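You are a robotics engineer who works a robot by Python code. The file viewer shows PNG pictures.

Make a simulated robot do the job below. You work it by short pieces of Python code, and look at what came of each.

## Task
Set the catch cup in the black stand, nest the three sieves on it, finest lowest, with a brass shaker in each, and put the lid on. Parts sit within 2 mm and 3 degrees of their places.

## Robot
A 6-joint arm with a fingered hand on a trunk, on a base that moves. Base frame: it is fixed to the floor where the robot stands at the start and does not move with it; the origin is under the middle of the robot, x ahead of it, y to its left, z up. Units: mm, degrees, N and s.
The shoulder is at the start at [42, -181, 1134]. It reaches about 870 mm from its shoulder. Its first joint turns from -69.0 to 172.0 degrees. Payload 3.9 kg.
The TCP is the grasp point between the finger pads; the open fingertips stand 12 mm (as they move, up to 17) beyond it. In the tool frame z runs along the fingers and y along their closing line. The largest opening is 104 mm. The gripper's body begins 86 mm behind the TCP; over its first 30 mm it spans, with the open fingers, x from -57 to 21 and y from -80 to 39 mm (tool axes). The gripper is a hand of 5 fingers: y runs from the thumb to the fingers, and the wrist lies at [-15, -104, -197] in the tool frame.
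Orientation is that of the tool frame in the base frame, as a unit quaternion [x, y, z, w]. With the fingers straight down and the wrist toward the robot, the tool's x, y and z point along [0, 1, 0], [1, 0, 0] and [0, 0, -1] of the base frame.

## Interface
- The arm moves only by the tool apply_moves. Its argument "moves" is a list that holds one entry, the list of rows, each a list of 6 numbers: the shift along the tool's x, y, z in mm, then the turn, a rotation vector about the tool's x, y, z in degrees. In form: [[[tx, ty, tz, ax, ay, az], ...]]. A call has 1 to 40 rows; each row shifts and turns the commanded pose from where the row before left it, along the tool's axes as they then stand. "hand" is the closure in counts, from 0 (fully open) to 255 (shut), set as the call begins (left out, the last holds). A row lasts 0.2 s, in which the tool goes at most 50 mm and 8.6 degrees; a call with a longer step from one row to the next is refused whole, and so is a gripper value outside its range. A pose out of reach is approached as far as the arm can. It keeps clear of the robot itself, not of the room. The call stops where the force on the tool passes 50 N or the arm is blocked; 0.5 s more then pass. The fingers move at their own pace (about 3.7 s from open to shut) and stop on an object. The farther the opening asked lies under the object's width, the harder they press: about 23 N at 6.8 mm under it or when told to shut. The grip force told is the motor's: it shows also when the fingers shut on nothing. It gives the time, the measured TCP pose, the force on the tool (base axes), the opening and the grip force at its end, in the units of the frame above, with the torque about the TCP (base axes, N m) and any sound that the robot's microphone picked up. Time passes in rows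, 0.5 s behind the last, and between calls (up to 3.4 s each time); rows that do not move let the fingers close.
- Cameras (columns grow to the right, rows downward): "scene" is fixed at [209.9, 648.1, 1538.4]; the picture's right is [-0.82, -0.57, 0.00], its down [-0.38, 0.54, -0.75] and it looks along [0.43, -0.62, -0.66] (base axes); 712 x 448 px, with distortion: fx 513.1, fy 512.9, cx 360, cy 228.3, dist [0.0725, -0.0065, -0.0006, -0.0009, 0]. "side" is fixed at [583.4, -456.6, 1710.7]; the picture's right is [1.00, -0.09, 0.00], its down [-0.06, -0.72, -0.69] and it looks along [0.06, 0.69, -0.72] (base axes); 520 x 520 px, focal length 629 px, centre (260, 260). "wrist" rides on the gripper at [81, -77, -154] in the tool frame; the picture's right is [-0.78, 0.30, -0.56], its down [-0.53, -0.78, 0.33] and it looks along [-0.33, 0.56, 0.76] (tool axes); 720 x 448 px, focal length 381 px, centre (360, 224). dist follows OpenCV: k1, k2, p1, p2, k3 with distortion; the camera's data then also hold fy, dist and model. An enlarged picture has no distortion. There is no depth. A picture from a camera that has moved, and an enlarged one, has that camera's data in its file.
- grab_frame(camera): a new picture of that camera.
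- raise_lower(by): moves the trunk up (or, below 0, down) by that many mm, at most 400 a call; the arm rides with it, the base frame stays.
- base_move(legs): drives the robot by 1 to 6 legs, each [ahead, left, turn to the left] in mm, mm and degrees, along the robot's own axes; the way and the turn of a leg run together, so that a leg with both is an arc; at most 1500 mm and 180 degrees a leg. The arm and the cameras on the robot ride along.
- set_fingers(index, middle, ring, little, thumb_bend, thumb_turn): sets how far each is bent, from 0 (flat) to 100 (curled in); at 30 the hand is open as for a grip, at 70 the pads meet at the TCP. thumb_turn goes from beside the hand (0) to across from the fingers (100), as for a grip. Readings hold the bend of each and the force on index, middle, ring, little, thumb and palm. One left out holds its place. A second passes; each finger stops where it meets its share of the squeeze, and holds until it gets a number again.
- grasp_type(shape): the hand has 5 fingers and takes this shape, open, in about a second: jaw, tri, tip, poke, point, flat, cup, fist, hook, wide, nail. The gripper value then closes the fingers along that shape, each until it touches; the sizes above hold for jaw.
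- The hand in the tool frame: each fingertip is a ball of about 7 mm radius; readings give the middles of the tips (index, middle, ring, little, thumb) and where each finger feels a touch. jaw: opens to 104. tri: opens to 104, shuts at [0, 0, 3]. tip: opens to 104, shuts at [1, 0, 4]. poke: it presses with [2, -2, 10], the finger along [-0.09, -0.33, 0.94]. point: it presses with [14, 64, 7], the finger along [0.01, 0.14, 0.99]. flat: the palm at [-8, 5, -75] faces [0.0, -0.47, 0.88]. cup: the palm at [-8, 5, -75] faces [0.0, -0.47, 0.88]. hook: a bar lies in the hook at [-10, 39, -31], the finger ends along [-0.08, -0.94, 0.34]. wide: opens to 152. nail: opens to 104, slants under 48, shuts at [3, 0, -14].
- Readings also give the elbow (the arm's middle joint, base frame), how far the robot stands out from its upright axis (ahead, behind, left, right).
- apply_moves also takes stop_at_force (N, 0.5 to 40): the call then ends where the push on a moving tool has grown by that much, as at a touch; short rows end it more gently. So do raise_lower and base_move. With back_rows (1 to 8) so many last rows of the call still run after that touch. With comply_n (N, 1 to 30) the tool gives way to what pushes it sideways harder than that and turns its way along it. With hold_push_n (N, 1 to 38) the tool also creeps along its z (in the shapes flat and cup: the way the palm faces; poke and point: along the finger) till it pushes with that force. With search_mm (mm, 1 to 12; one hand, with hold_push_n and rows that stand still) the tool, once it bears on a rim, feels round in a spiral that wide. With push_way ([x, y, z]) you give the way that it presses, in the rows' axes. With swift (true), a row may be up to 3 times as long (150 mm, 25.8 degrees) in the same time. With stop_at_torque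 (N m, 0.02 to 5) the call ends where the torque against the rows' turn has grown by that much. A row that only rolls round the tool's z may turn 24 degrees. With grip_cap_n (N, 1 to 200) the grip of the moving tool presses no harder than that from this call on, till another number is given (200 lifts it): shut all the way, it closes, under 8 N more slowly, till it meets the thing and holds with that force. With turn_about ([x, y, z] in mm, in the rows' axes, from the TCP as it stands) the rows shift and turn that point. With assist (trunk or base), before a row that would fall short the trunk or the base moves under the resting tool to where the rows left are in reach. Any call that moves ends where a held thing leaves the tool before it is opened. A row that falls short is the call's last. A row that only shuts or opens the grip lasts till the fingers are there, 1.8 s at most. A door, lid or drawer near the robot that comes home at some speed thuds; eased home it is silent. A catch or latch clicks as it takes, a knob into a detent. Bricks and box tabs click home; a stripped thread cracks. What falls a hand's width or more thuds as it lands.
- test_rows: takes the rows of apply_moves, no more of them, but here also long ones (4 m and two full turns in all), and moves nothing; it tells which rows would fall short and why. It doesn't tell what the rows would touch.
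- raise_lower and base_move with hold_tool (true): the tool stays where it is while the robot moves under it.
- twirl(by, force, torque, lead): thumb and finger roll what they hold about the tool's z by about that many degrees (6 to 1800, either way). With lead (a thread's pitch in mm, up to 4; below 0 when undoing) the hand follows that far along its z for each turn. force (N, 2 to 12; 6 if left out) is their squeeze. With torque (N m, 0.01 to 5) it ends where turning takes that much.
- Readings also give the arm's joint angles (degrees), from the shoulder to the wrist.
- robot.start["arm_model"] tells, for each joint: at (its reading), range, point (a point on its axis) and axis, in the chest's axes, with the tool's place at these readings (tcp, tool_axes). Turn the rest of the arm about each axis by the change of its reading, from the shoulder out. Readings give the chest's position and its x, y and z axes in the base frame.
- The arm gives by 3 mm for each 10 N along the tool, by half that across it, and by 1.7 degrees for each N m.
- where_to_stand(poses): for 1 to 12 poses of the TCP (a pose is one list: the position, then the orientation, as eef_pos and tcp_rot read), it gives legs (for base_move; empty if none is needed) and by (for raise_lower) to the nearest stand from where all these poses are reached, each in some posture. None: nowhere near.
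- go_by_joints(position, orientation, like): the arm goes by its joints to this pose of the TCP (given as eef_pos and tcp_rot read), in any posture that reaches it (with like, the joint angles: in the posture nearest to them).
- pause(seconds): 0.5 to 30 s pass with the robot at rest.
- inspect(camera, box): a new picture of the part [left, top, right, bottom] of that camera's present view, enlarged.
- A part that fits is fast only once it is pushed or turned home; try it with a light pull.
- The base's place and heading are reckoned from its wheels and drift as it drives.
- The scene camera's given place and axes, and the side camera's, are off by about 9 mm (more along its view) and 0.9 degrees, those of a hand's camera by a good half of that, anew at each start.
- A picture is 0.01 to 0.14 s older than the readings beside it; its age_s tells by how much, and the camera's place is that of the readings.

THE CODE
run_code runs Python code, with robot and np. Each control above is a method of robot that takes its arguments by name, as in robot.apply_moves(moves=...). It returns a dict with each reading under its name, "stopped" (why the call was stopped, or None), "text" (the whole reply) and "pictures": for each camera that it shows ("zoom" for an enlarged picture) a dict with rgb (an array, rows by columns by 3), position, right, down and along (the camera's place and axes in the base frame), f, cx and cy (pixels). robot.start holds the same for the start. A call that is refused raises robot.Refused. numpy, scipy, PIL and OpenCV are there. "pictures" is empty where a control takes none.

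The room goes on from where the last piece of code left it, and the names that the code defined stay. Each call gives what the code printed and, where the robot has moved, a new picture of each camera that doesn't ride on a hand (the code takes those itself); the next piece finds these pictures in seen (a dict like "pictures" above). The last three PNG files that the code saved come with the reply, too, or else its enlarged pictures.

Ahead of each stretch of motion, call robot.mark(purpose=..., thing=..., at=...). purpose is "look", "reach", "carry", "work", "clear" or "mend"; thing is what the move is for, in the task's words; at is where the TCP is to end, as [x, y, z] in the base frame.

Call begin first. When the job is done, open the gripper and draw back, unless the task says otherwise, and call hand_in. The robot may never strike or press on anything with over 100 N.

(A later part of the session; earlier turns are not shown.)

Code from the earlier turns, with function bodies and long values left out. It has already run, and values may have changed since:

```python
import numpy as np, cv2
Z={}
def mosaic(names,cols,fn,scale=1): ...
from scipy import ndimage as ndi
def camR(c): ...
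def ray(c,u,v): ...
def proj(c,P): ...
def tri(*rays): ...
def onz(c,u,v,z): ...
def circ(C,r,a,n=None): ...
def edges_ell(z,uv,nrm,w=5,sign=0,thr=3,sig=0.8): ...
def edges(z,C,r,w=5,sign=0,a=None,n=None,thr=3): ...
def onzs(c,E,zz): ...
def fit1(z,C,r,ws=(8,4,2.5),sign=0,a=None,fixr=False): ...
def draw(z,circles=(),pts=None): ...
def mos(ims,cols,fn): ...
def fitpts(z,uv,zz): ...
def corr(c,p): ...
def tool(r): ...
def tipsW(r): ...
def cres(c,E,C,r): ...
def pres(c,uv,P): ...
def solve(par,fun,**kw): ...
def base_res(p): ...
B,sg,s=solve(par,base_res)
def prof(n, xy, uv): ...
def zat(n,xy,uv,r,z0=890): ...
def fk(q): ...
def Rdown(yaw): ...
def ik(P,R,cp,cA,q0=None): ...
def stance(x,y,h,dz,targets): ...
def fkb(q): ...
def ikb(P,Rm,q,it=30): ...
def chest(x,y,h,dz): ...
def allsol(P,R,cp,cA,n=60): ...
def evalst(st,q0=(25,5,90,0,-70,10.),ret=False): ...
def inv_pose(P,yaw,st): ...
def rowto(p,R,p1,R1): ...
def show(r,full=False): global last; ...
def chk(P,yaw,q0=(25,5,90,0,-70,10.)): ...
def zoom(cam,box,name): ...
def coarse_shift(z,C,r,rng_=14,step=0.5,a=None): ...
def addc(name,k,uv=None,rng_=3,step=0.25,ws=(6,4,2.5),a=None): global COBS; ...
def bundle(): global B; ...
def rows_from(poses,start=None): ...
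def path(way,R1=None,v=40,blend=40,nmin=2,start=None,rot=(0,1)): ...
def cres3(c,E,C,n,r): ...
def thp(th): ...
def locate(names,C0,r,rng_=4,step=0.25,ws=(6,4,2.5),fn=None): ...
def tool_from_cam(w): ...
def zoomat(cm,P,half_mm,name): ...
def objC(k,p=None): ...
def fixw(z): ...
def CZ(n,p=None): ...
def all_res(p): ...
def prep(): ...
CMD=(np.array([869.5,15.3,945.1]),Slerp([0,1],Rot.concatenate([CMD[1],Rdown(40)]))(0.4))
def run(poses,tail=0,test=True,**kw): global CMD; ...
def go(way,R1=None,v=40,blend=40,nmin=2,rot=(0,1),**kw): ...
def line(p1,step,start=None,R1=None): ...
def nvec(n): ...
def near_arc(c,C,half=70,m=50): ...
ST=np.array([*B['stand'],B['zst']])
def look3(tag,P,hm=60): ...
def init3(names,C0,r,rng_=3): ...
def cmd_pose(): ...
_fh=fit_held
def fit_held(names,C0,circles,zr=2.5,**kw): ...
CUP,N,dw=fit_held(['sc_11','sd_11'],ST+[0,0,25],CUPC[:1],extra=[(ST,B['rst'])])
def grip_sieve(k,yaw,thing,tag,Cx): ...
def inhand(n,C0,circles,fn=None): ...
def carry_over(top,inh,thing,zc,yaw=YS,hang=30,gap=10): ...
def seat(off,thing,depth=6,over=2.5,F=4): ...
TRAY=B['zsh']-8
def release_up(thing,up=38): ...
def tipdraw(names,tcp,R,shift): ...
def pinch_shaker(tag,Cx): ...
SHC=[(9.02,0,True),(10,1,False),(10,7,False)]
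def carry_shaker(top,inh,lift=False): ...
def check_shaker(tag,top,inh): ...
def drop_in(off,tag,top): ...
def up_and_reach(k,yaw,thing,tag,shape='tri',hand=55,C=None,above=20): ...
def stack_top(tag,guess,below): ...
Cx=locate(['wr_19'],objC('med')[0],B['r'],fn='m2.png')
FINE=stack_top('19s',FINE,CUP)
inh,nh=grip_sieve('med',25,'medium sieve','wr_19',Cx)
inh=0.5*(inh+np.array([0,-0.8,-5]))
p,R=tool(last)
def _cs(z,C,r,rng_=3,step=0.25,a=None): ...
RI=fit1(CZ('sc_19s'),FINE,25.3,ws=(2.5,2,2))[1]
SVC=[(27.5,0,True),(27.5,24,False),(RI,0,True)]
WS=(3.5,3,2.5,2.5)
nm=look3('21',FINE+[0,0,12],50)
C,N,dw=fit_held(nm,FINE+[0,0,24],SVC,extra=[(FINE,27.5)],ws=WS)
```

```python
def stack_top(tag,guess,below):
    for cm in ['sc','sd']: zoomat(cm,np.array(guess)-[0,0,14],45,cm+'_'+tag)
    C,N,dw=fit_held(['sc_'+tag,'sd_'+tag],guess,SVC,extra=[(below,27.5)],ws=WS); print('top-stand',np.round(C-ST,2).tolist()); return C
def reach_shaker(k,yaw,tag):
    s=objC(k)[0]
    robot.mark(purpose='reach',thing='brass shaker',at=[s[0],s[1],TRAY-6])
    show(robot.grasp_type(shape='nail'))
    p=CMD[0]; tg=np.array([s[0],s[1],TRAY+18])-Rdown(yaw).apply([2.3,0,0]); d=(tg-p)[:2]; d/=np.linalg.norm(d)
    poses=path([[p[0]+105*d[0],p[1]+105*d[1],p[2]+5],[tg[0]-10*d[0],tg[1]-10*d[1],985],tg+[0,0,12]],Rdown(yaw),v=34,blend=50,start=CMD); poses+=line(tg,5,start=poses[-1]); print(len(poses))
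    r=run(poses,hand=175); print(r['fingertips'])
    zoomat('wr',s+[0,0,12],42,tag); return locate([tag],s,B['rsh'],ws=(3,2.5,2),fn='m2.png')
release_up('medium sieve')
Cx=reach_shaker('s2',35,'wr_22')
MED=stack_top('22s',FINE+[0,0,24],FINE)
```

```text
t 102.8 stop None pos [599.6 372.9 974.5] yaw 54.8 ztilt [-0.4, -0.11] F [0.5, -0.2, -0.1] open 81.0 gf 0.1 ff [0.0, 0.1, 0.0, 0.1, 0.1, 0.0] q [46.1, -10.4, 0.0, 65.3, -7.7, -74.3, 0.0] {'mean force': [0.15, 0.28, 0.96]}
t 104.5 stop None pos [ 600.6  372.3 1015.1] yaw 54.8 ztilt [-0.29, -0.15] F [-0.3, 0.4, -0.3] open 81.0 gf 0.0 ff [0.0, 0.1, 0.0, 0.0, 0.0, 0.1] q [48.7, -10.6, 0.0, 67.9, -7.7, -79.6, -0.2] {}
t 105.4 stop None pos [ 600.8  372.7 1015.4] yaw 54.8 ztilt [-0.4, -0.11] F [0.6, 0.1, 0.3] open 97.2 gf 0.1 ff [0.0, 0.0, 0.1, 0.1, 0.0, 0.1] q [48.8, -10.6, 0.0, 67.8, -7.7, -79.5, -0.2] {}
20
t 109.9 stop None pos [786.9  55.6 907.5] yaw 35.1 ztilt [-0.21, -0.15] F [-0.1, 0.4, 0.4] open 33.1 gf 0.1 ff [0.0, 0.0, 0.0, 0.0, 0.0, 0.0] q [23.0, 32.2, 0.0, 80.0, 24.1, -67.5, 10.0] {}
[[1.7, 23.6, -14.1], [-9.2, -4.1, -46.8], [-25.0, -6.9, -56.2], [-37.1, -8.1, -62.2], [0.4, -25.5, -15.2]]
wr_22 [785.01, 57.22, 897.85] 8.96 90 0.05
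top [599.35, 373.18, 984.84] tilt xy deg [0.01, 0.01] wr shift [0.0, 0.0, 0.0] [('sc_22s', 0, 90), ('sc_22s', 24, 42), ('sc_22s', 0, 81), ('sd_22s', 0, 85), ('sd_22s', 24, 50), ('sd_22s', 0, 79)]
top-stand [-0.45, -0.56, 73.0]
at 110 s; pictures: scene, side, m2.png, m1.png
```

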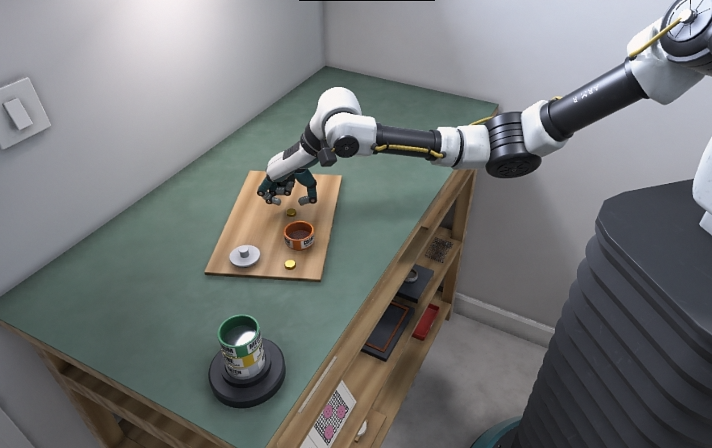

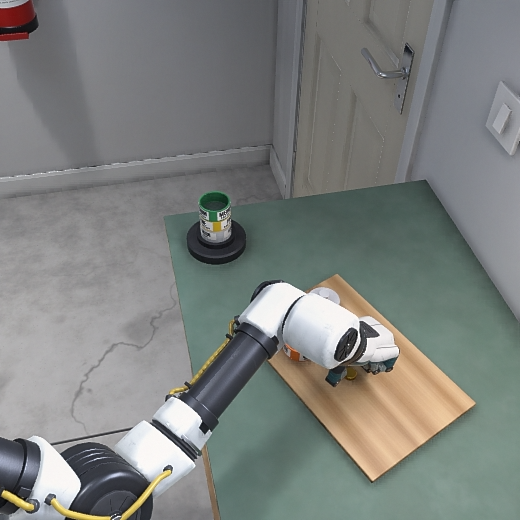

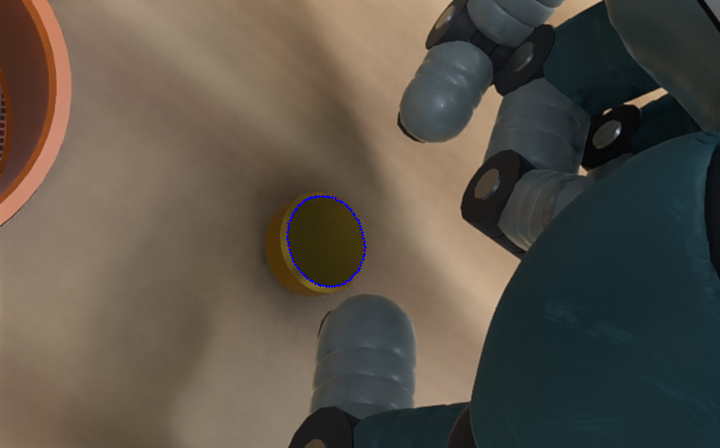

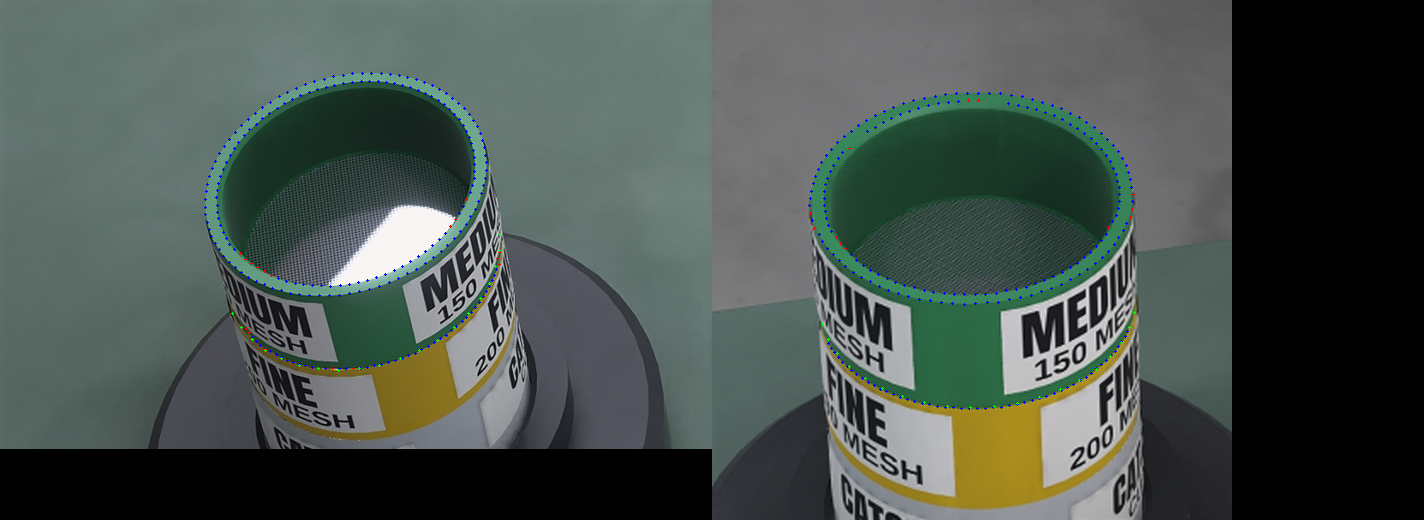

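```python
def pinch_shaker(tag,Cx):
    z=Z[tag]; mid=z['tcp']+z['R'].apply([2.5,-0.6,-15]); err=(Cx[0]-mid)[:2]; print('err',err)
    tg=np.r_[CMD[0][:2]+err,TRAY-6]
    robot.mark(purpose='reach',thing='brass shaker',at=tg.tolist())
    poses=line(tg+[0,0,2],5); poses+=line(tg-[0,0,6],1.3,start=poses[-1])
    r=run(poses,stop_at_force=2.5); print(r['fingertips'],r.get('touch'))
    if abs(r['eef_pos'][2]-tg[2])>3.5: raise RuntimeError('height')
    r=run([],tail=5,hand=255,grip_cap_n=5,hold_push_n=3); print(r['fingertips'],r.get('touch'))
pinch_shaker('wr_22',Cx)
s=objC('s2')[0]; nm=look3('23',s,32); mosaic([nm[0],nm[2]],2,'m2.png')
inh,nh=inhand('wr_23',s,SHC)
```

```text
err [-0.  0.]
t 112.8 stop stopped in row 12: the force on the tool changed by as much as was asked; the commanded pose now lies on the row's line, as far along as the tool got pos [786.4  55.9 881.8] yaw 35.1 ztilt [-0.15, -0.05] F [0.0, -0.3, 2.0] open 32.7 gf 0.0 ff [1.7, 0.0, 0.0, 0.0, 0.0, 0.1] q [22.5, 30.7, 0.0, 76.5, 23.1, -63.7, 8.8] {}
   >> ["stopped in row 12: the force on the tool changed by as much as was asked; the commanded pose now lies on the row's line, as far along as the tool got"]
   cmd now [786.1  55.6 881.2] 0.36
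[[1.7, 23.6, -14.1], [-9.2, -4.1, -46.8], [-25.0, -6.9, -56.2], [-37.1, -8.1, -62.2], [2.4, -24.7, -15.7]] [[4.3, 18.9, -6.2], None, None, None, None]
t 114.8 stop None pos [786.3  55.8 881.5] yaw 35.1 ztilt [-0.15, -0.05] F [-0.2, -1.8, 2.3] open 14.7 gf 5.3 ff [7.6, 0.0, 0.0, 0.1, 6.5, 0.1] q [22.6, 30.7, 0.0, 76.4, 23.1, -63.6, 8.8] {'mean force': [0.25, -0.34, 2.6]}
   cmd now [786.5  56.2 880.9] 0.16
[[3.1, 13.6, -13.5], [-9.4, -3.8, -56.3], [-25.1, -7.2, -62.5], [-36.2, -6.9, -67.6], [2.5, -15.8, -15.4]] [[3.3, 9.4, -11.0], None, None, None, [3.1, -11.3, -14.7]]
top [784.31, 57.27, 896.65] tilt xy deg [0.55, -0.11] wr shift [-0.0, -0.0, 0.0] [('wr_23', 0, 71), ('wr_23', 1, 33), ('wr_23', 7, 32)]
in hand [  2.4  -0.7 -15.1] [-0.4  0.3]
at 115 s; pictures: scene, side, m2.png
```

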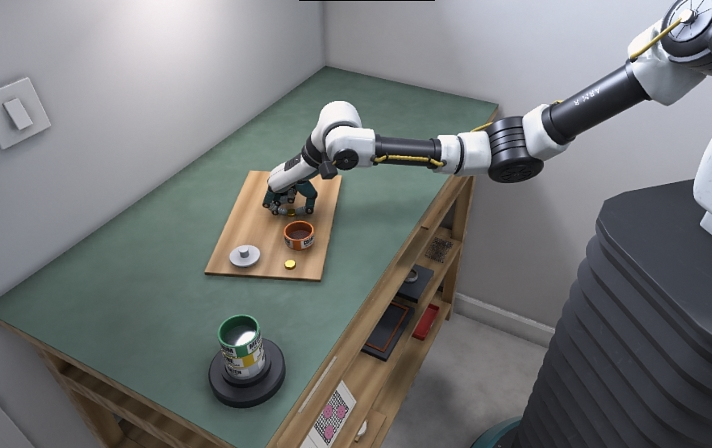

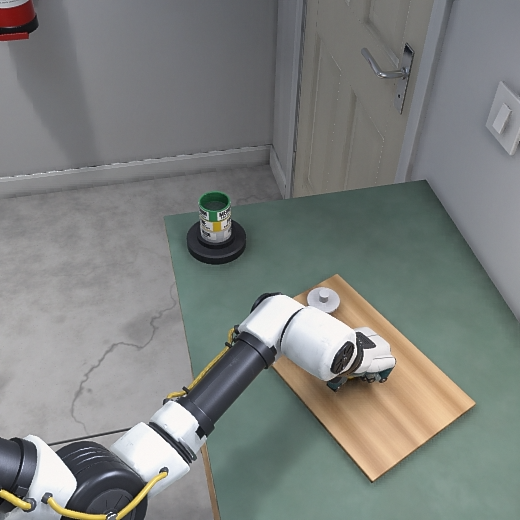

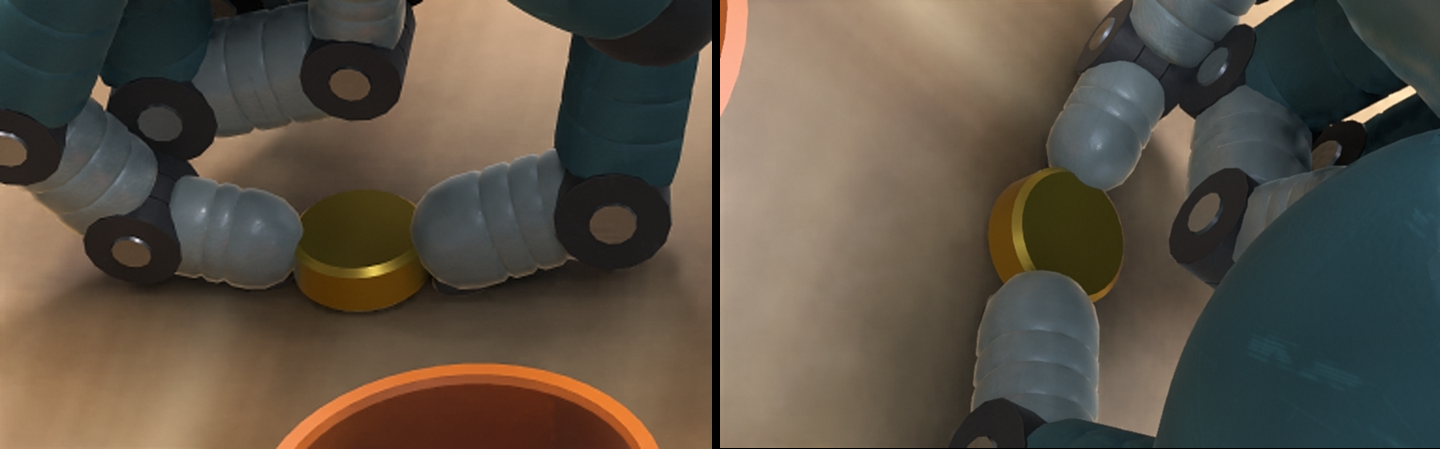

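```python
carry_shaker(MED,inh,lift=True)
assert last['stopped'] is None and 12<last['opening']<19
off=check_shaker('24',MED,inh)
assert np.hypot(*off[:2])<4.5 and 13<off[2]<19
drop_in(off,'25',MED)
```

```text
t 120.4 stop None pos [601.8 372.3 985.4] yaw 54.8 ztilt [-0.29, -0.15] F [0.8, -0.6, -0.7] open 14.4 gf 5.8 ff [6.0, 0.0, 0.1, 0.0, 5.9, 0.0] q [46.5, -10.4, 0.0, 66.3, -7.6, -75.8, -0.3] {}
[[2.1, 13.6, -13.0], [-8.2, -3.1, -57.1], [-24.3, -5.0, -63.9], [-37.6, -6.3, -69.2], [1.5, -16.3, -15.3]]
sc_24 [598.8, 373.25, 1000.48] 9.12 74 0.12
off [-0.5  0.1 15.6]
t 121.8 stop None pos [603.  371.7 976.3] yaw 54.9 ztilt [-0.32, -0.26] F [0.8, 0.4, 0.3] open 14.4 gf 4.8 ff [5.9, 0.1, 0.0, 0.1, 5.9, 0.0] q [46.1, -10.3, 0.0, 65.3, -7.6, -74.4, -0.2] {}
   cmd now [601.3 372.9 975.2] 0.36
[[1.6, 9.3, -12.6], None, None, None, [1.7, -11.2, -12.1]]
t 123.2 stop None pos [601.2 372.3 976.2] yaw 54.8 ztilt [-0.18, -0.18] F [0.4, 0.1, 0.1] open 25.5 gf 0.0 ff [0.3, 0.1, 0.1, 0.0, 0.1, 0.0] q [46.1, -10.3, 0.0, 65.3, -7.6, -74.4, -0.2] {'mean force': [-0.11, 0.08, 0.13]}
[[1.9, 19.3, -13.0], [-9.0, -2.8, -50.0], [-25.3, -6.8, -58.0], [-36.8, -7.4, -64.1], [2.4, -20.8, -15.5]]
at 123 s; pictures: scene, side, m2.png
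```

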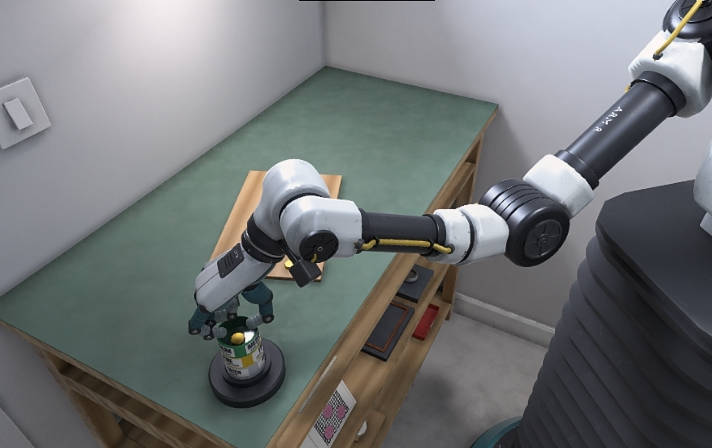

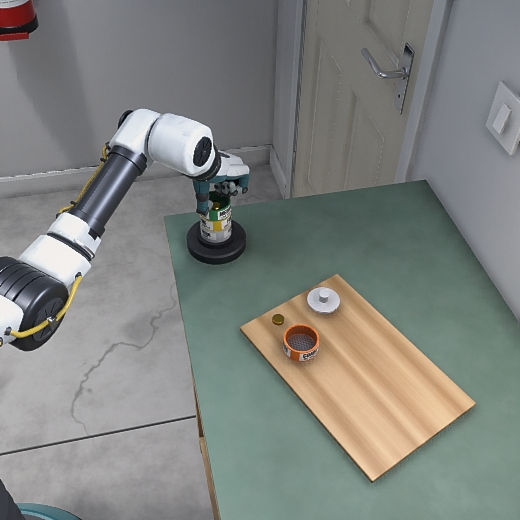

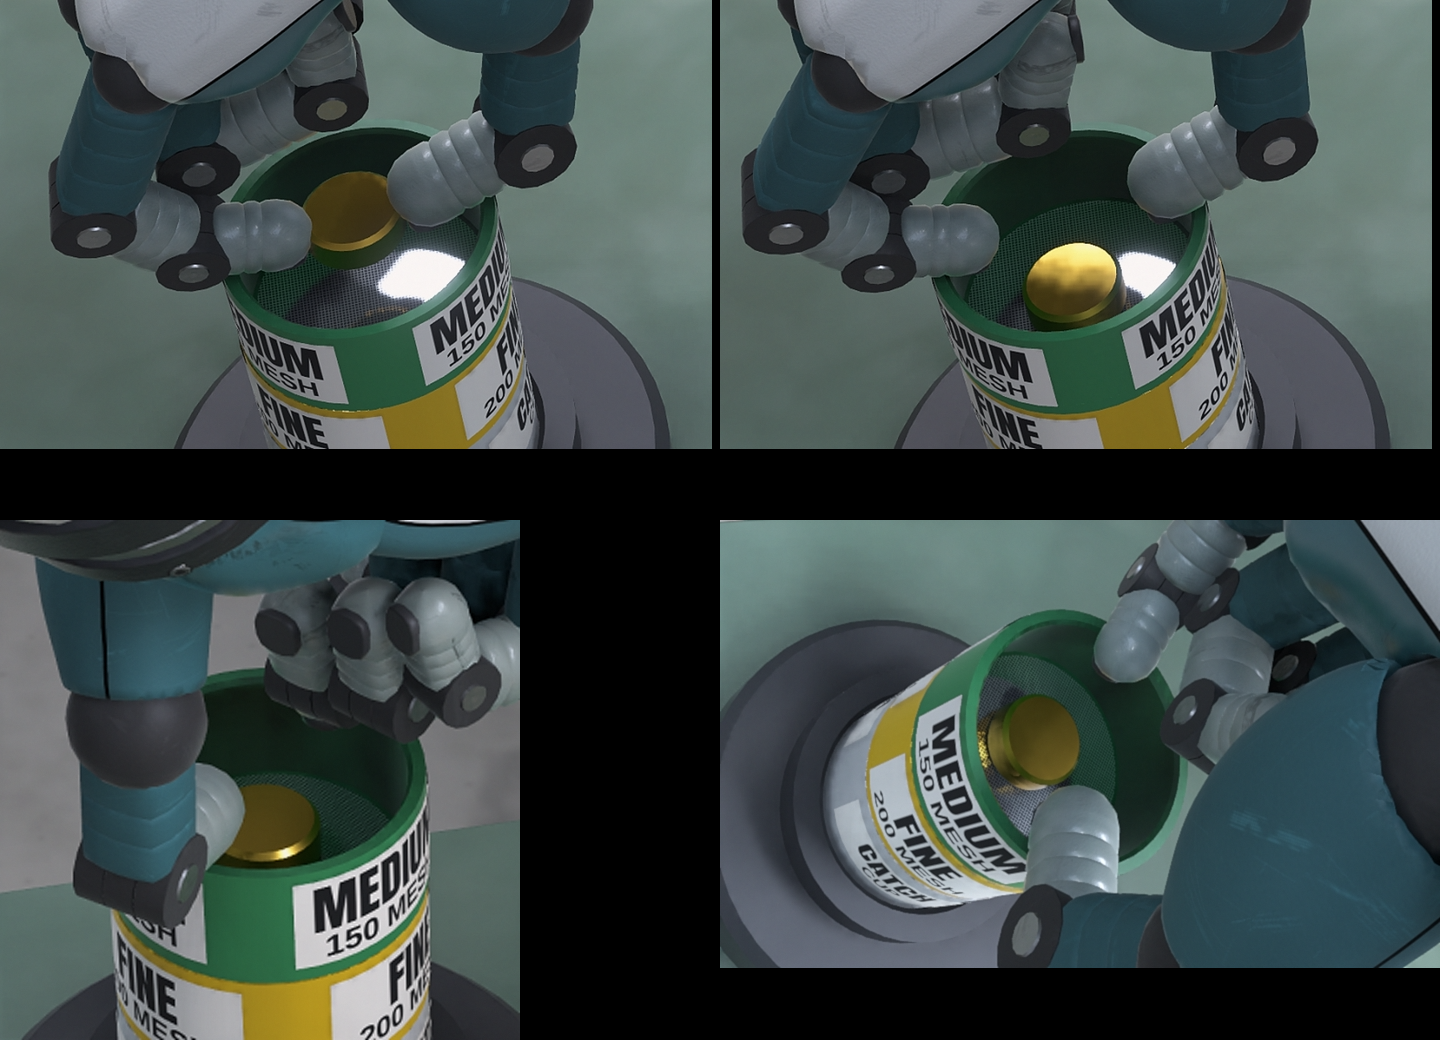

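```python
up_and_reach('coarse',40,'coarse sieve','wr_26')
Cx=locate(['wr_26'],objC('coarse')[0],B['r'],fn='m2.png')
MED=stack_top('26s',MED,FINE)
```

```text
t 125.0 stop None pos [ 601.1  371.2 1020.6] yaw 54.8 ztilt [-0.18, -0.18] F [-0.3, -1.5, 0.4] open 25.7 gf 0.0 ff [0.0, 0.0, 0.0, 0.1, 0.0, 0.0] q [49.0, -10.5, 0.0, 68.5, -7.6, -80.5, -0.4] {}
t 125.9 stop None pos [ 601.1  371.1 1020.5] yaw 54.8 ztilt [-0.18, -0.18] F [-0.7, 0.1, 0.0] open 94.0 gf 0.1 ff [0.0, 0.1, 0.0, 0.0, 0.0, 0.0] q [49.0, -10.5, 0.0, 68.5, -7.5, -80.5, -0.4] {}
t 129.2 stop None pos [717.6 113.4 941.5] yaw 40.1 ztilt [-0.15, -0.06] F [-0.2, 0.0, 0.2] open 82.1 gf 0.0 ff [0.0, 0.1, 0.0, 0.1, 0.1, 0.1] q [22.1, 24.2, 0.0, 93.6, 17.7, -78.6, 10.7] {}
[[8.7, 47.5, 3.9], [-8.8, 47.4, 4.8], [-24.7, -7.8, -56.1], [-36.9, -7.7, -60.9], [-0.8, -49.1, 3.3]]
[717.6 113.2 942. ]
wr_26 [714.8, 113.32, 919.78] 27.48 51 0.14
top [600.35, 374.68, 984.84] tilt xy deg [0.04, 0.01] wr shift [0.0, 0.0, 0.0] [('sc_26s', 0, 90), ('sc_26s', 24, 46), ('sc_26s', 0, 84), ('sd_26s', 0, 86), ('sd_26s', 24, 50), ('sd_26s', 0, 84)]
top-stand [0.55, 0.95, 73.0]
at 129 s; pictures: scene, side, m2.png, m1.png
```

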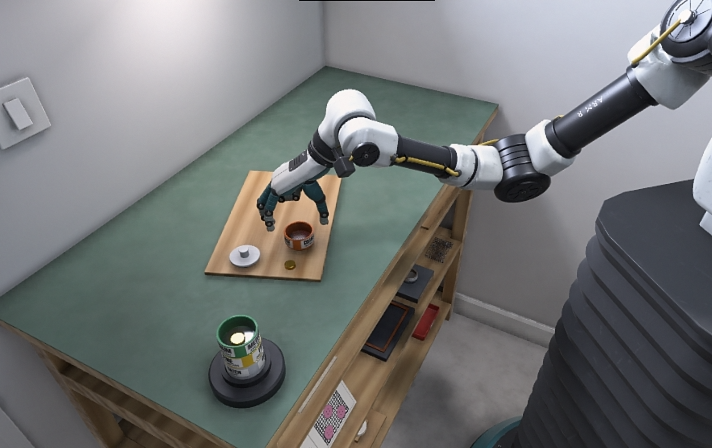

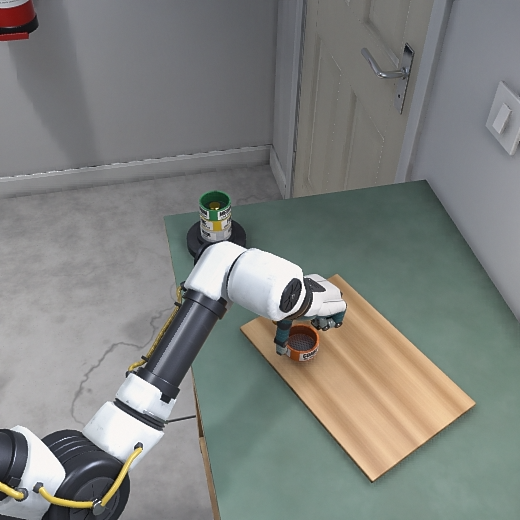

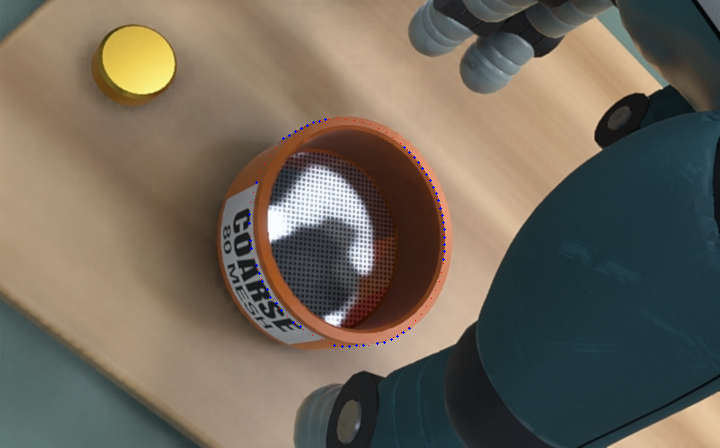

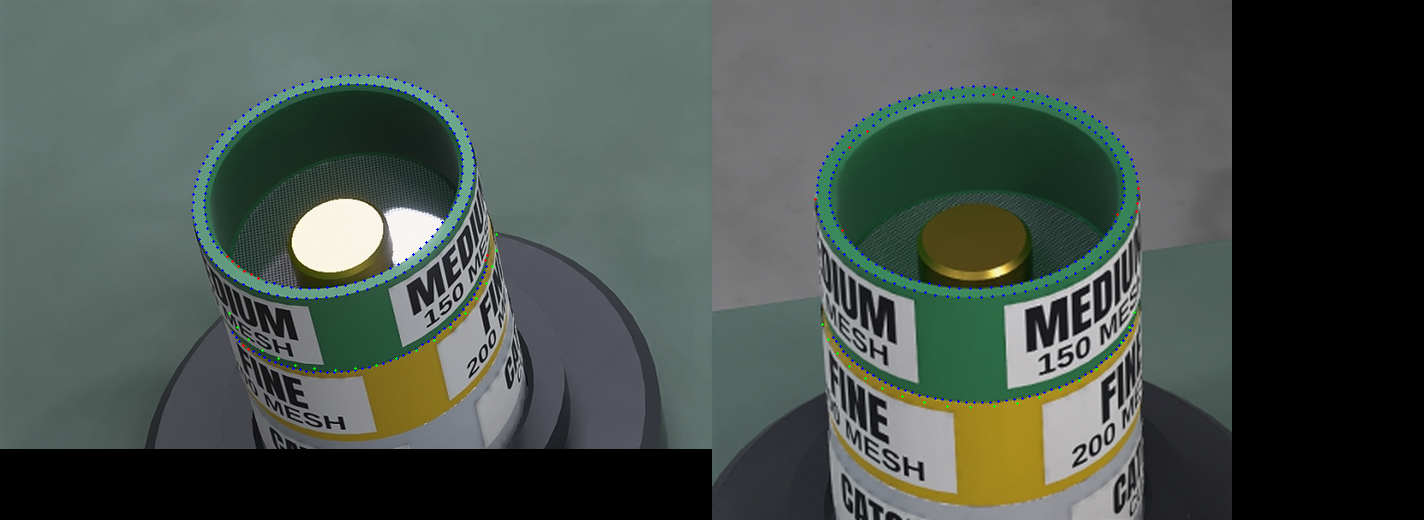

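```python
def stand_check(tag):
    out=[]
    for cm in ['sc','sd']:
        if 'ref'+cm not in globals():
            c=CZ(cm+'_stand'); a=near_arc(c,ST,80,60); globals()['ref'+cm]=fit1(c,ST,36,ws=(5,3,2),a=a)[:2]
        C0,r0=globals()['ref'+cm]; zoomat(cm,ST,50,cm+'_'+tag); c=CZ(cm+'_'+tag)
        C,r,E,n,_=fit1(c,C0,r0,ws=(5,3,2),a=near_arc(c,ST,80,60),fixr=True); print('stand moved',cm,np.round(C-C0,2).tolist(),n,round(r0,2))
stand_check('26t')
Cx=np.array([_cs(CZ('wr_26'),objC('coarse')[0],27.5)]); print(Cx)
def inhand(n,C0,circles,fn=None):
    z=Z[n]; C,N,dw=_fh([n],C0,circles,fn=fn,ws=WS); i_=z['R'].inv().apply(C+dw-z['tcp']); nh=z['R'].inv().apply(N); print('in hand',i_,np.degrees(nh[:2])); return i_,nh
inh,nh=grip_sieve('coarse',40,'coarse sieve','wr_26',Cx)
assert 44<last['opening']<51 and np.abs(np.degrees(nh[:2])).max()<5
inh=0.5*(inh+np.array([0,-0.8,-5.5]))
carry_over(MED,inh,'coarse sieve',1065)
nm=look3('27',MED+[0,0,18],52); p,R=tool(last)
C,N,dw=fit_held(nm,p+R.apply(inh),SVC,extra=[(MED,27.5)],ws=WS); print('bottom-target',np.round(C-30*N-MED,2).tolist())
```

```text
stand moved sc [0.02, 0.08, 0.0] 60 35.92
stand moved sd [-0.0, 0.08, 0.0] 31 36.01
[[717.1 113.1 919.8]]
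t 130.7 stop None pos [716.8 112.7 914.2] yaw 40.1 ztilt [-0.15, -0.06] F [-0.4, -0.7, -0.4] open 82.1 gf 0.1 ff [0.1, 0.0, 0.0, 0.0, 0.1, 0.0] q [20.7, 23.2, 0.0, 90.6, 16.8, -74.5, 9.9] {}
   cmd now [718.6 112.8 914.5] 0.46
t 133.4 stop None pos [716.7 112.8 914.4] yaw 40.1 ztilt [-0.15, -0.06] F [-0.1, 0.1, -0.2] open 47.5 gf 9.8 ff [4.5, 5.4, 0.0, 0.0, 9.9, 0.0] q [20.7, 23.2, 0.0, 90.6, 16.8, -74.5, 10.0] {'mean force': [-0.08, 0.08, -0.02]}
[[9.5, 29.3, 4.2], [-8.1, 27.9, 3.8], [-25.2, -6.5, -64.2], [-36.1, -8.3, -69.4], [-0.4, -34.9, 3.5]] [[7.8, 24.0, 3.9], [-7.4, 24.7, 4.3], None, None, [0.4, -29.2, 3.2]]
top [716.17, 112.94, 918.78] tilt xy deg [0.07, -0.31] wr shift [-0.0, -0.0, -0.0] [('wr_26g', 0, 52), ('wr_26g', 24, 9), ('wr_26g', 0, 63)]
in hand [ 0.6 -0.9 -4.2] [-0.2 -0.3]
t 138.3 stop None pos [ 600.2  374.1 1019.3] yaw 54.8 ztilt [-0.1, -0.33] F [-0.3, 0.6, -0.8] open 46.6 gf 10.3 ff [4.4, 4.7, 0.0, 0.0, 9.5, 0.0] q [49.3, -11.0, 0.0, 67.7, -8.2, -80.0, -0.2] {}
top [597.98, 374.8, 1025.14] tilt xy deg [0.36, -0.4] wr shift [-0.45, -1.2, -0.42] [('sc_27', 0, 87), ('sc_27', 24, 32), ('sc_27', 0, 78), ('sd_27', 0, 56), ('sd_27', 24, 35), ('sd_27', 0, 53), ('wr_27', 0, 63), ('wr_27', 24, 37), ('wr_27', 0, 53)]
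bottom-target [-2.56, 0.32, 10.3]
at 138 s; pictures: scene, side, m1.png
```

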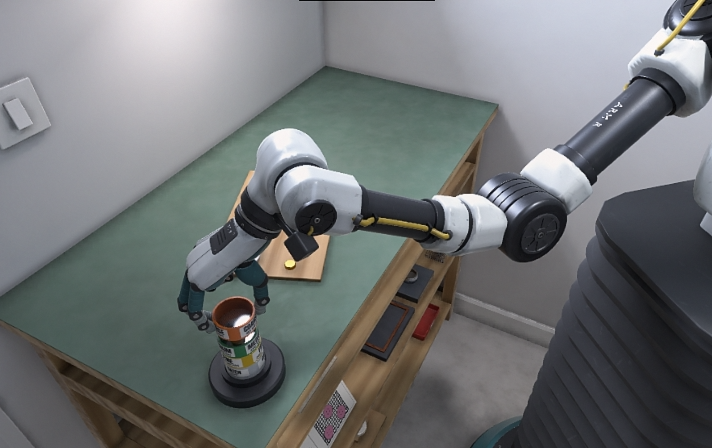

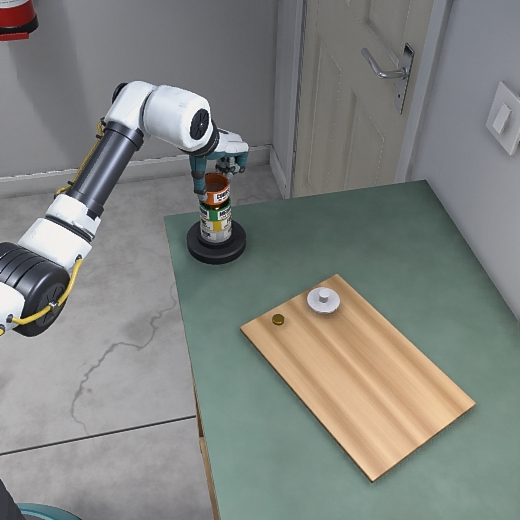

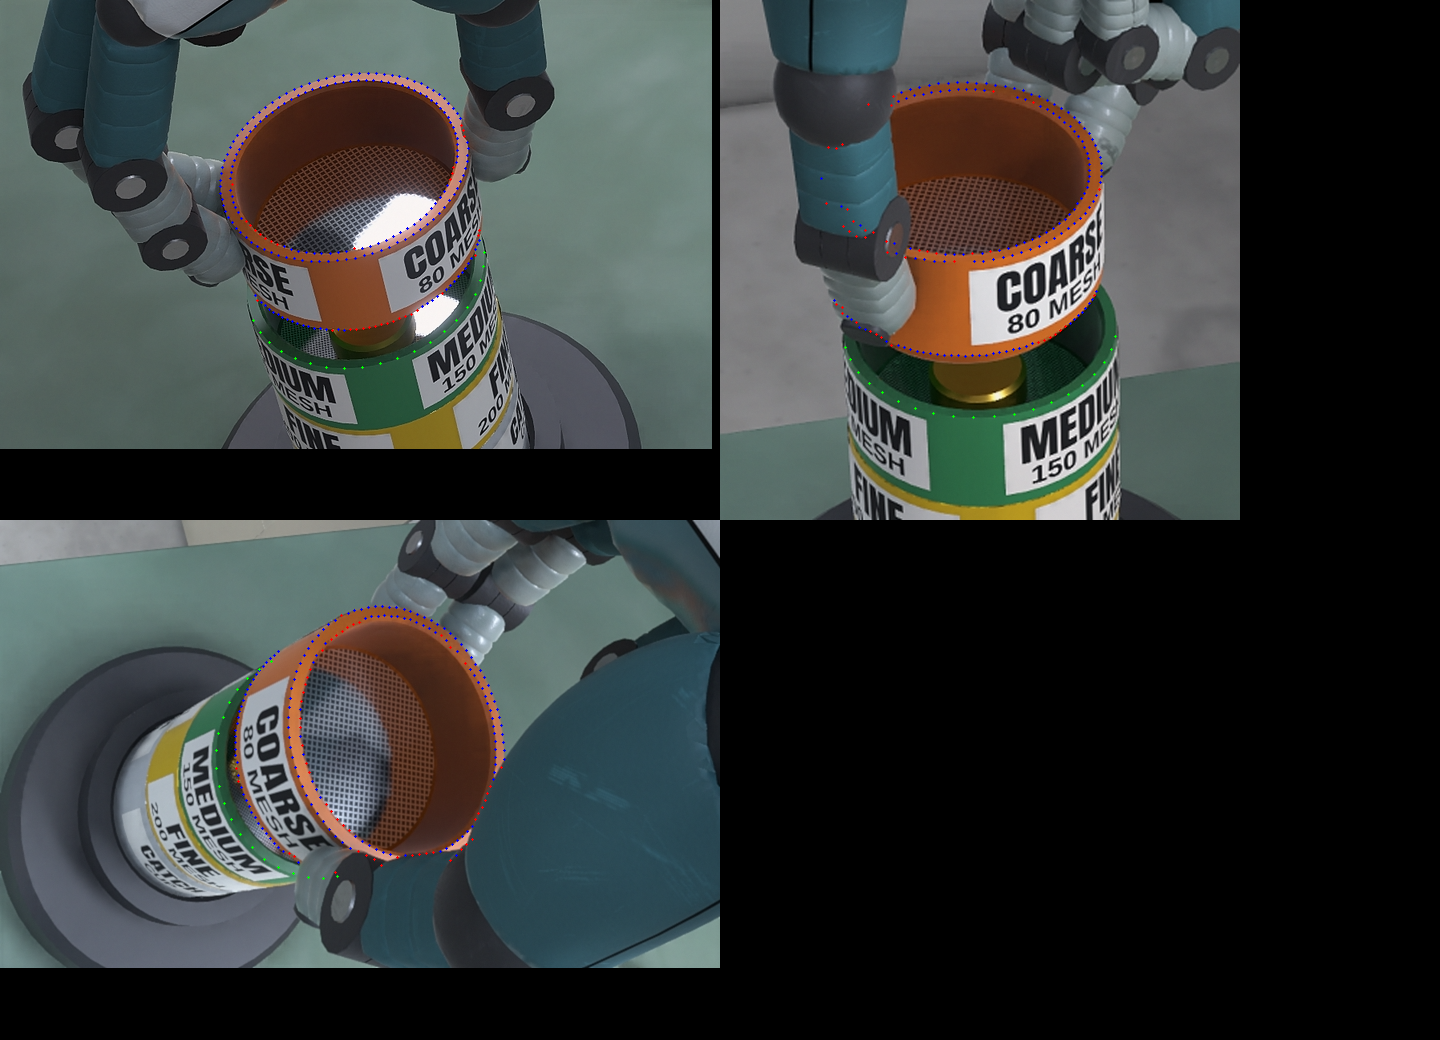

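```python
aim=MED+np.r_[0.5*(ST-MED)[:2],0]
seat(C-30*N-aim,'coarse sieve')
nm=look3('28',MED+[0,0,12],50)
C,N,dw=fit_held(nm,MED+[0,0,24],SVC,extra=[(MED,27.5)],ws=WS); print('top-target',np.round(C-MED,2).tolist(),C-ST)
```

```text
t 141.0 stop None pos [ 602.3  373.5 1002.2] yaw 54.8 ztilt [-0.1, -0.33] F [-0.2, -1.2, 2.4] open 46.7 gf 10.2 ff [4.4, 5.4, 0.0, 0.0, 10.1, 0.0] q [48.3, -10.5, 0.0, 66.1, -7.8, -77.4, -0.2] {}
   cmd now [ 602.7  374.3 1000.9] 0.19
top [600.92, 374.17, 1008.74] tilt xy deg [0.2, -0.02] wr shift [-0.84, -0.9, -0.96] [('sc_28', 0, 87), ('sc_28', 24, 45), ('sc_28', 0, 76), ('sd_28', 0, 50), ('sd_28', 24, 37), ('sd_28', 0, 38), ('wr_28', 0, 64), ('wr_28', 24, 37), ('wr_28', 0, 47)]
top-target [0.57, -0.51, 23.9] [ 1.1  0.4 96.9]
at 141 s; pictures: scene, side, m1.png
```

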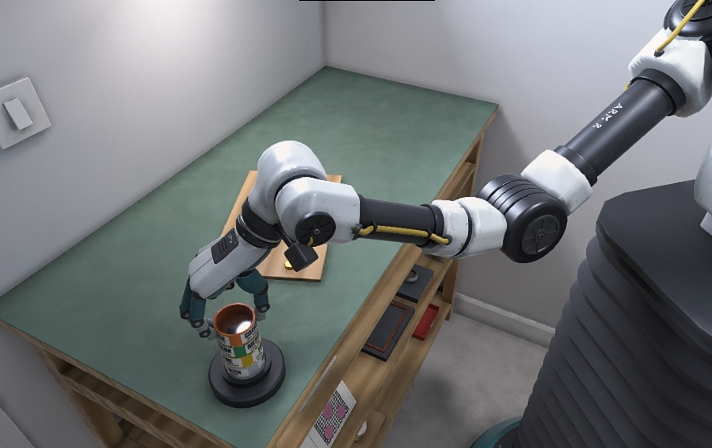

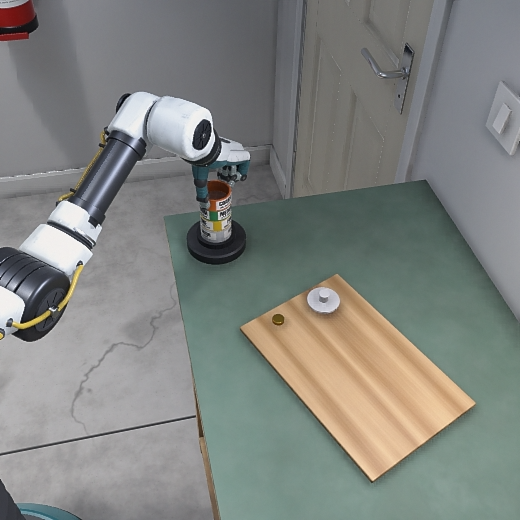

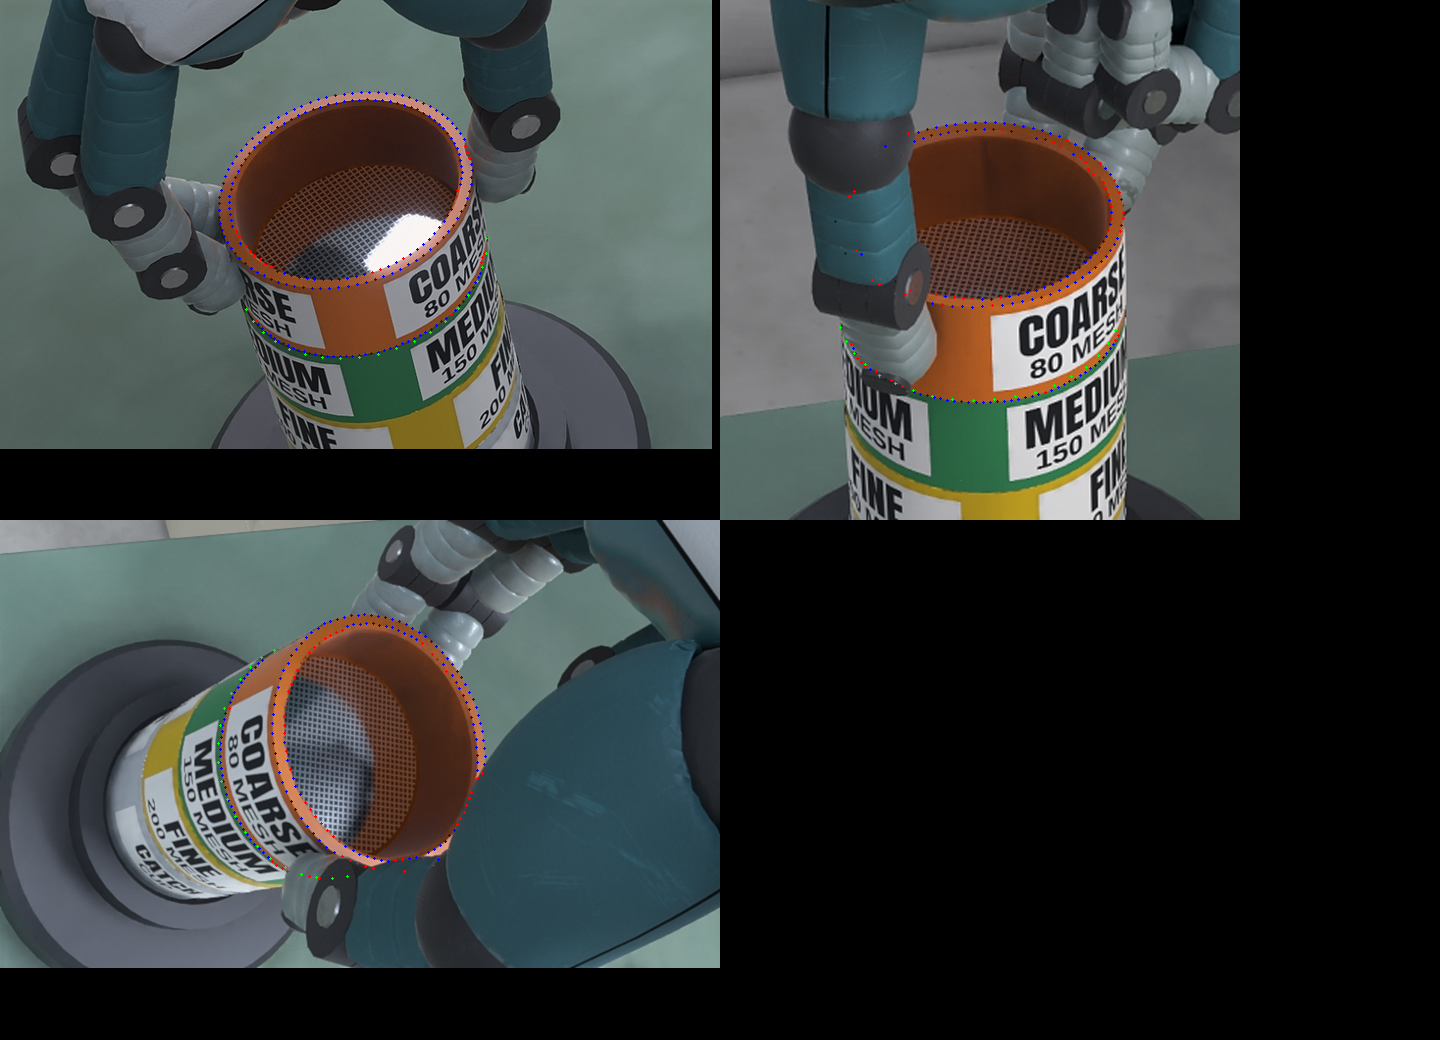

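```python
release_up('coarse sieve')
Cx=reach_shaker('s1',55,'wr_29')
COA=stack_top('29s',MED+[0,0,24],MED)
```

```text
t 142.7 stop None pos [ 602.9  374.9 1002. ] yaw 54.8 ztilt [-0.21, -0.29] F [-0.6, -0.4, -0.1] open 82.6 gf 0.0 ff [0.1, 0.0, 0.0, 0.0, 0.0, 0.1] q [48.1, -10.6, 0.0, 66.2, -7.9, -77.4, -0.2] {'mean force': [-0.03, 0.07, 0.7]}
t 144.0 stop None pos [ 603.5  374.4 1038.7] yaw 55.0 ztilt [-0.07, -0.22] F [-0.7, 0.8, -0.9] open 82.6 gf 0.0 ff [0.1, 0.0, 0.0, 0.0, 0.0, 0.0] q [50.9, -10.7, 0.0, 68.3, -7.8, -82.3, -0.3] {}
t 144.9 stop None pos [ 603.6  374.2 1038.3] yaw 55.0 ztilt [-0.07, -0.22] F [0.5, 0.0, 0.7] open 91.4 gf 0.0 ff [0.0, 0.0, 0.0, 0.1, 0.0, 0.0] q [50.9, -10.7, 0.0, 68.3, -7.8, -82.3, -0.3] {}
15
t 148.3 stop None pos [691.7 172.9 907. ] yaw 55.0 ztilt [-0.07, -0.22] F [0.1, -0.5, 0.2] open 32.1 gf 0.0 ff [0.0, 0.0, 0.0, 0.1, 0.0, 0.1] q [26.0, 16.6, 0.0, 85.9, 19.6, -75.0, -5.9] {}
[[1.8, 23.1, -14.8], [-9.6, -4.6, -46.1], [-25.0, -6.9, -55.1], [-35.0, -7.9, -62.2], [1.4, -24.3, -15.0]]
wr_29 [688.84, 173.23, 897.85] 8.92 90 0.04
top [600.31, 374.16, 1008.84] tilt xy deg [0.02, 0.01] wr shift [0.0, 0.0, 0.0] [('sc_29s', 0, 90), ('sc_29s', 24, 46), ('sc_29s', 0, 84), ('sd_29s', 0, 89), ('sd_29s', 24, 49), ('sd_29s', 0, 83)]
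top-stand [0.51, 0.42, 97.0]
at 148 s; pictures: scene, side, m2.png, m1.png
```

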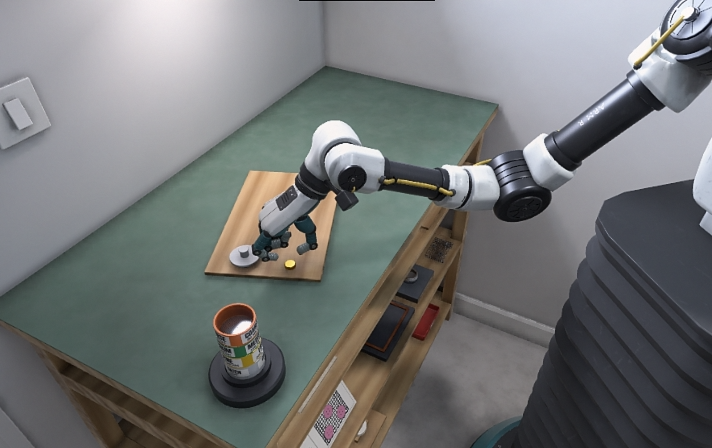

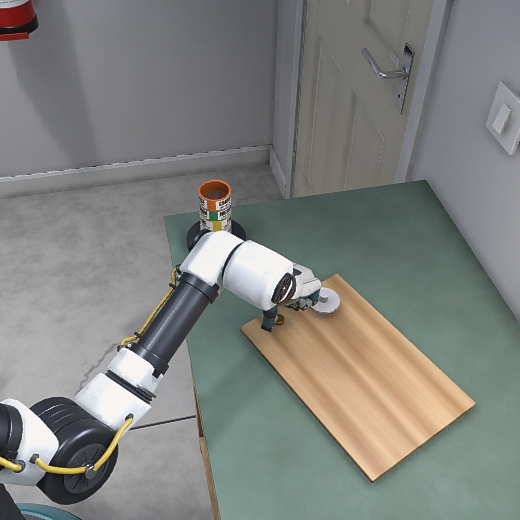

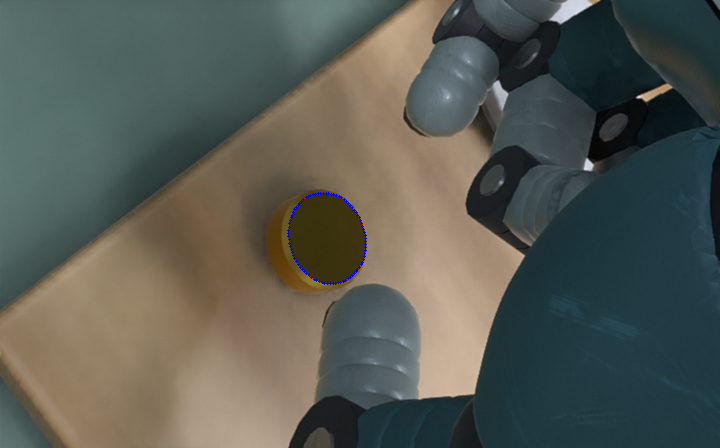

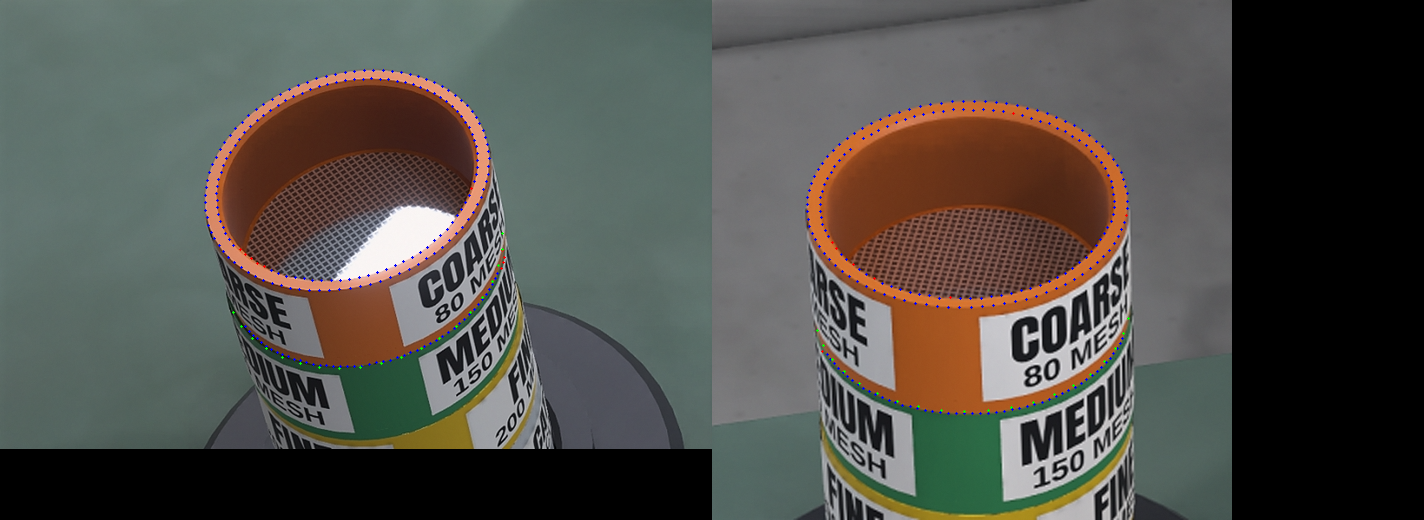

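```python
pinch_shaker('wr_29',Cx)
s=objC('s1')[0]; nm=look3('30',s,32); mosaic([nm[0],nm[2]],2,'m2.png')
inh,nh=inhand('wr_30',s,SHC)
```

```text
err [-1.  -0.3]
t 151.2 stop stopped in row 12: the force on the tool changed by as much as was asked; the commanded pose now lies on the row's line, as far along as the tool got pos [690.7 171.5 883.1] yaw 55.0 ztilt [-0.07, -0.22] F [0.1, -0.5, 1.5] open 31.8 gf 0.1 ff [1.3, 0.1, 0.1, 0.0, 0.0, 0.1] q [24.8, 15.8, 0.0, 83.0, 19.2, -71.0, -6.9] {}
   >> ["stopped in row 12: the force on the tool changed by as much as was asked; the commanded pose now lies on the row's line, as far along as the tool got"]
   cmd now [690.2 171.5 883. ] 0.21
[[1.7, 23.5, -13.6], [-9.6, -4.6, -46.1], [-25.0, -6.9, -55.1], [-35.0, -7.9, -62.2], [1.4, -24.3, -15.0]] [[6.4, 18.9, -6.0], None, None, None, None]
t 153.6 stop None pos [690.5 169.8 882.6] yaw 55.0 ztilt [-0.03, -0.11] F [0.6, -0.4, 3.3] open 13.9 gf 4.9 ff [8.3, 0.1, 0.1, 0.0, 7.2, 0.0] q [24.7, 15.8, 0.0, 83.1, 19.2, -70.9, -6.9] {'mean force': [-0.13, -0.66, 3.08]}
   cmd now [690.7 171.  881.5] 0.26
[[3.2, 14.7, -13.6], [-8.7, -3.7, -57.0], [-24.6, -5.5, -64.1], [-37.2, -6.4, -68.6], [4.2, -16.8, -15.2]] [[3.1, 9.0, -9.3], None, None, None, [3.6, -11.9, -13.3]]
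top [689.12, 171.18, 897.46] tilt xy deg [0.44, 0.41] wr shift [-0.0, -0.0, 0.0] [('wr_30', 0, 66), ('wr_30', 1, 34), ('wr_30', 7, 33)]
in hand [  1.6  -0.9 -14.8] [-0.2  0.3]
at 154 s; pictures: scene, side, m2.png
```

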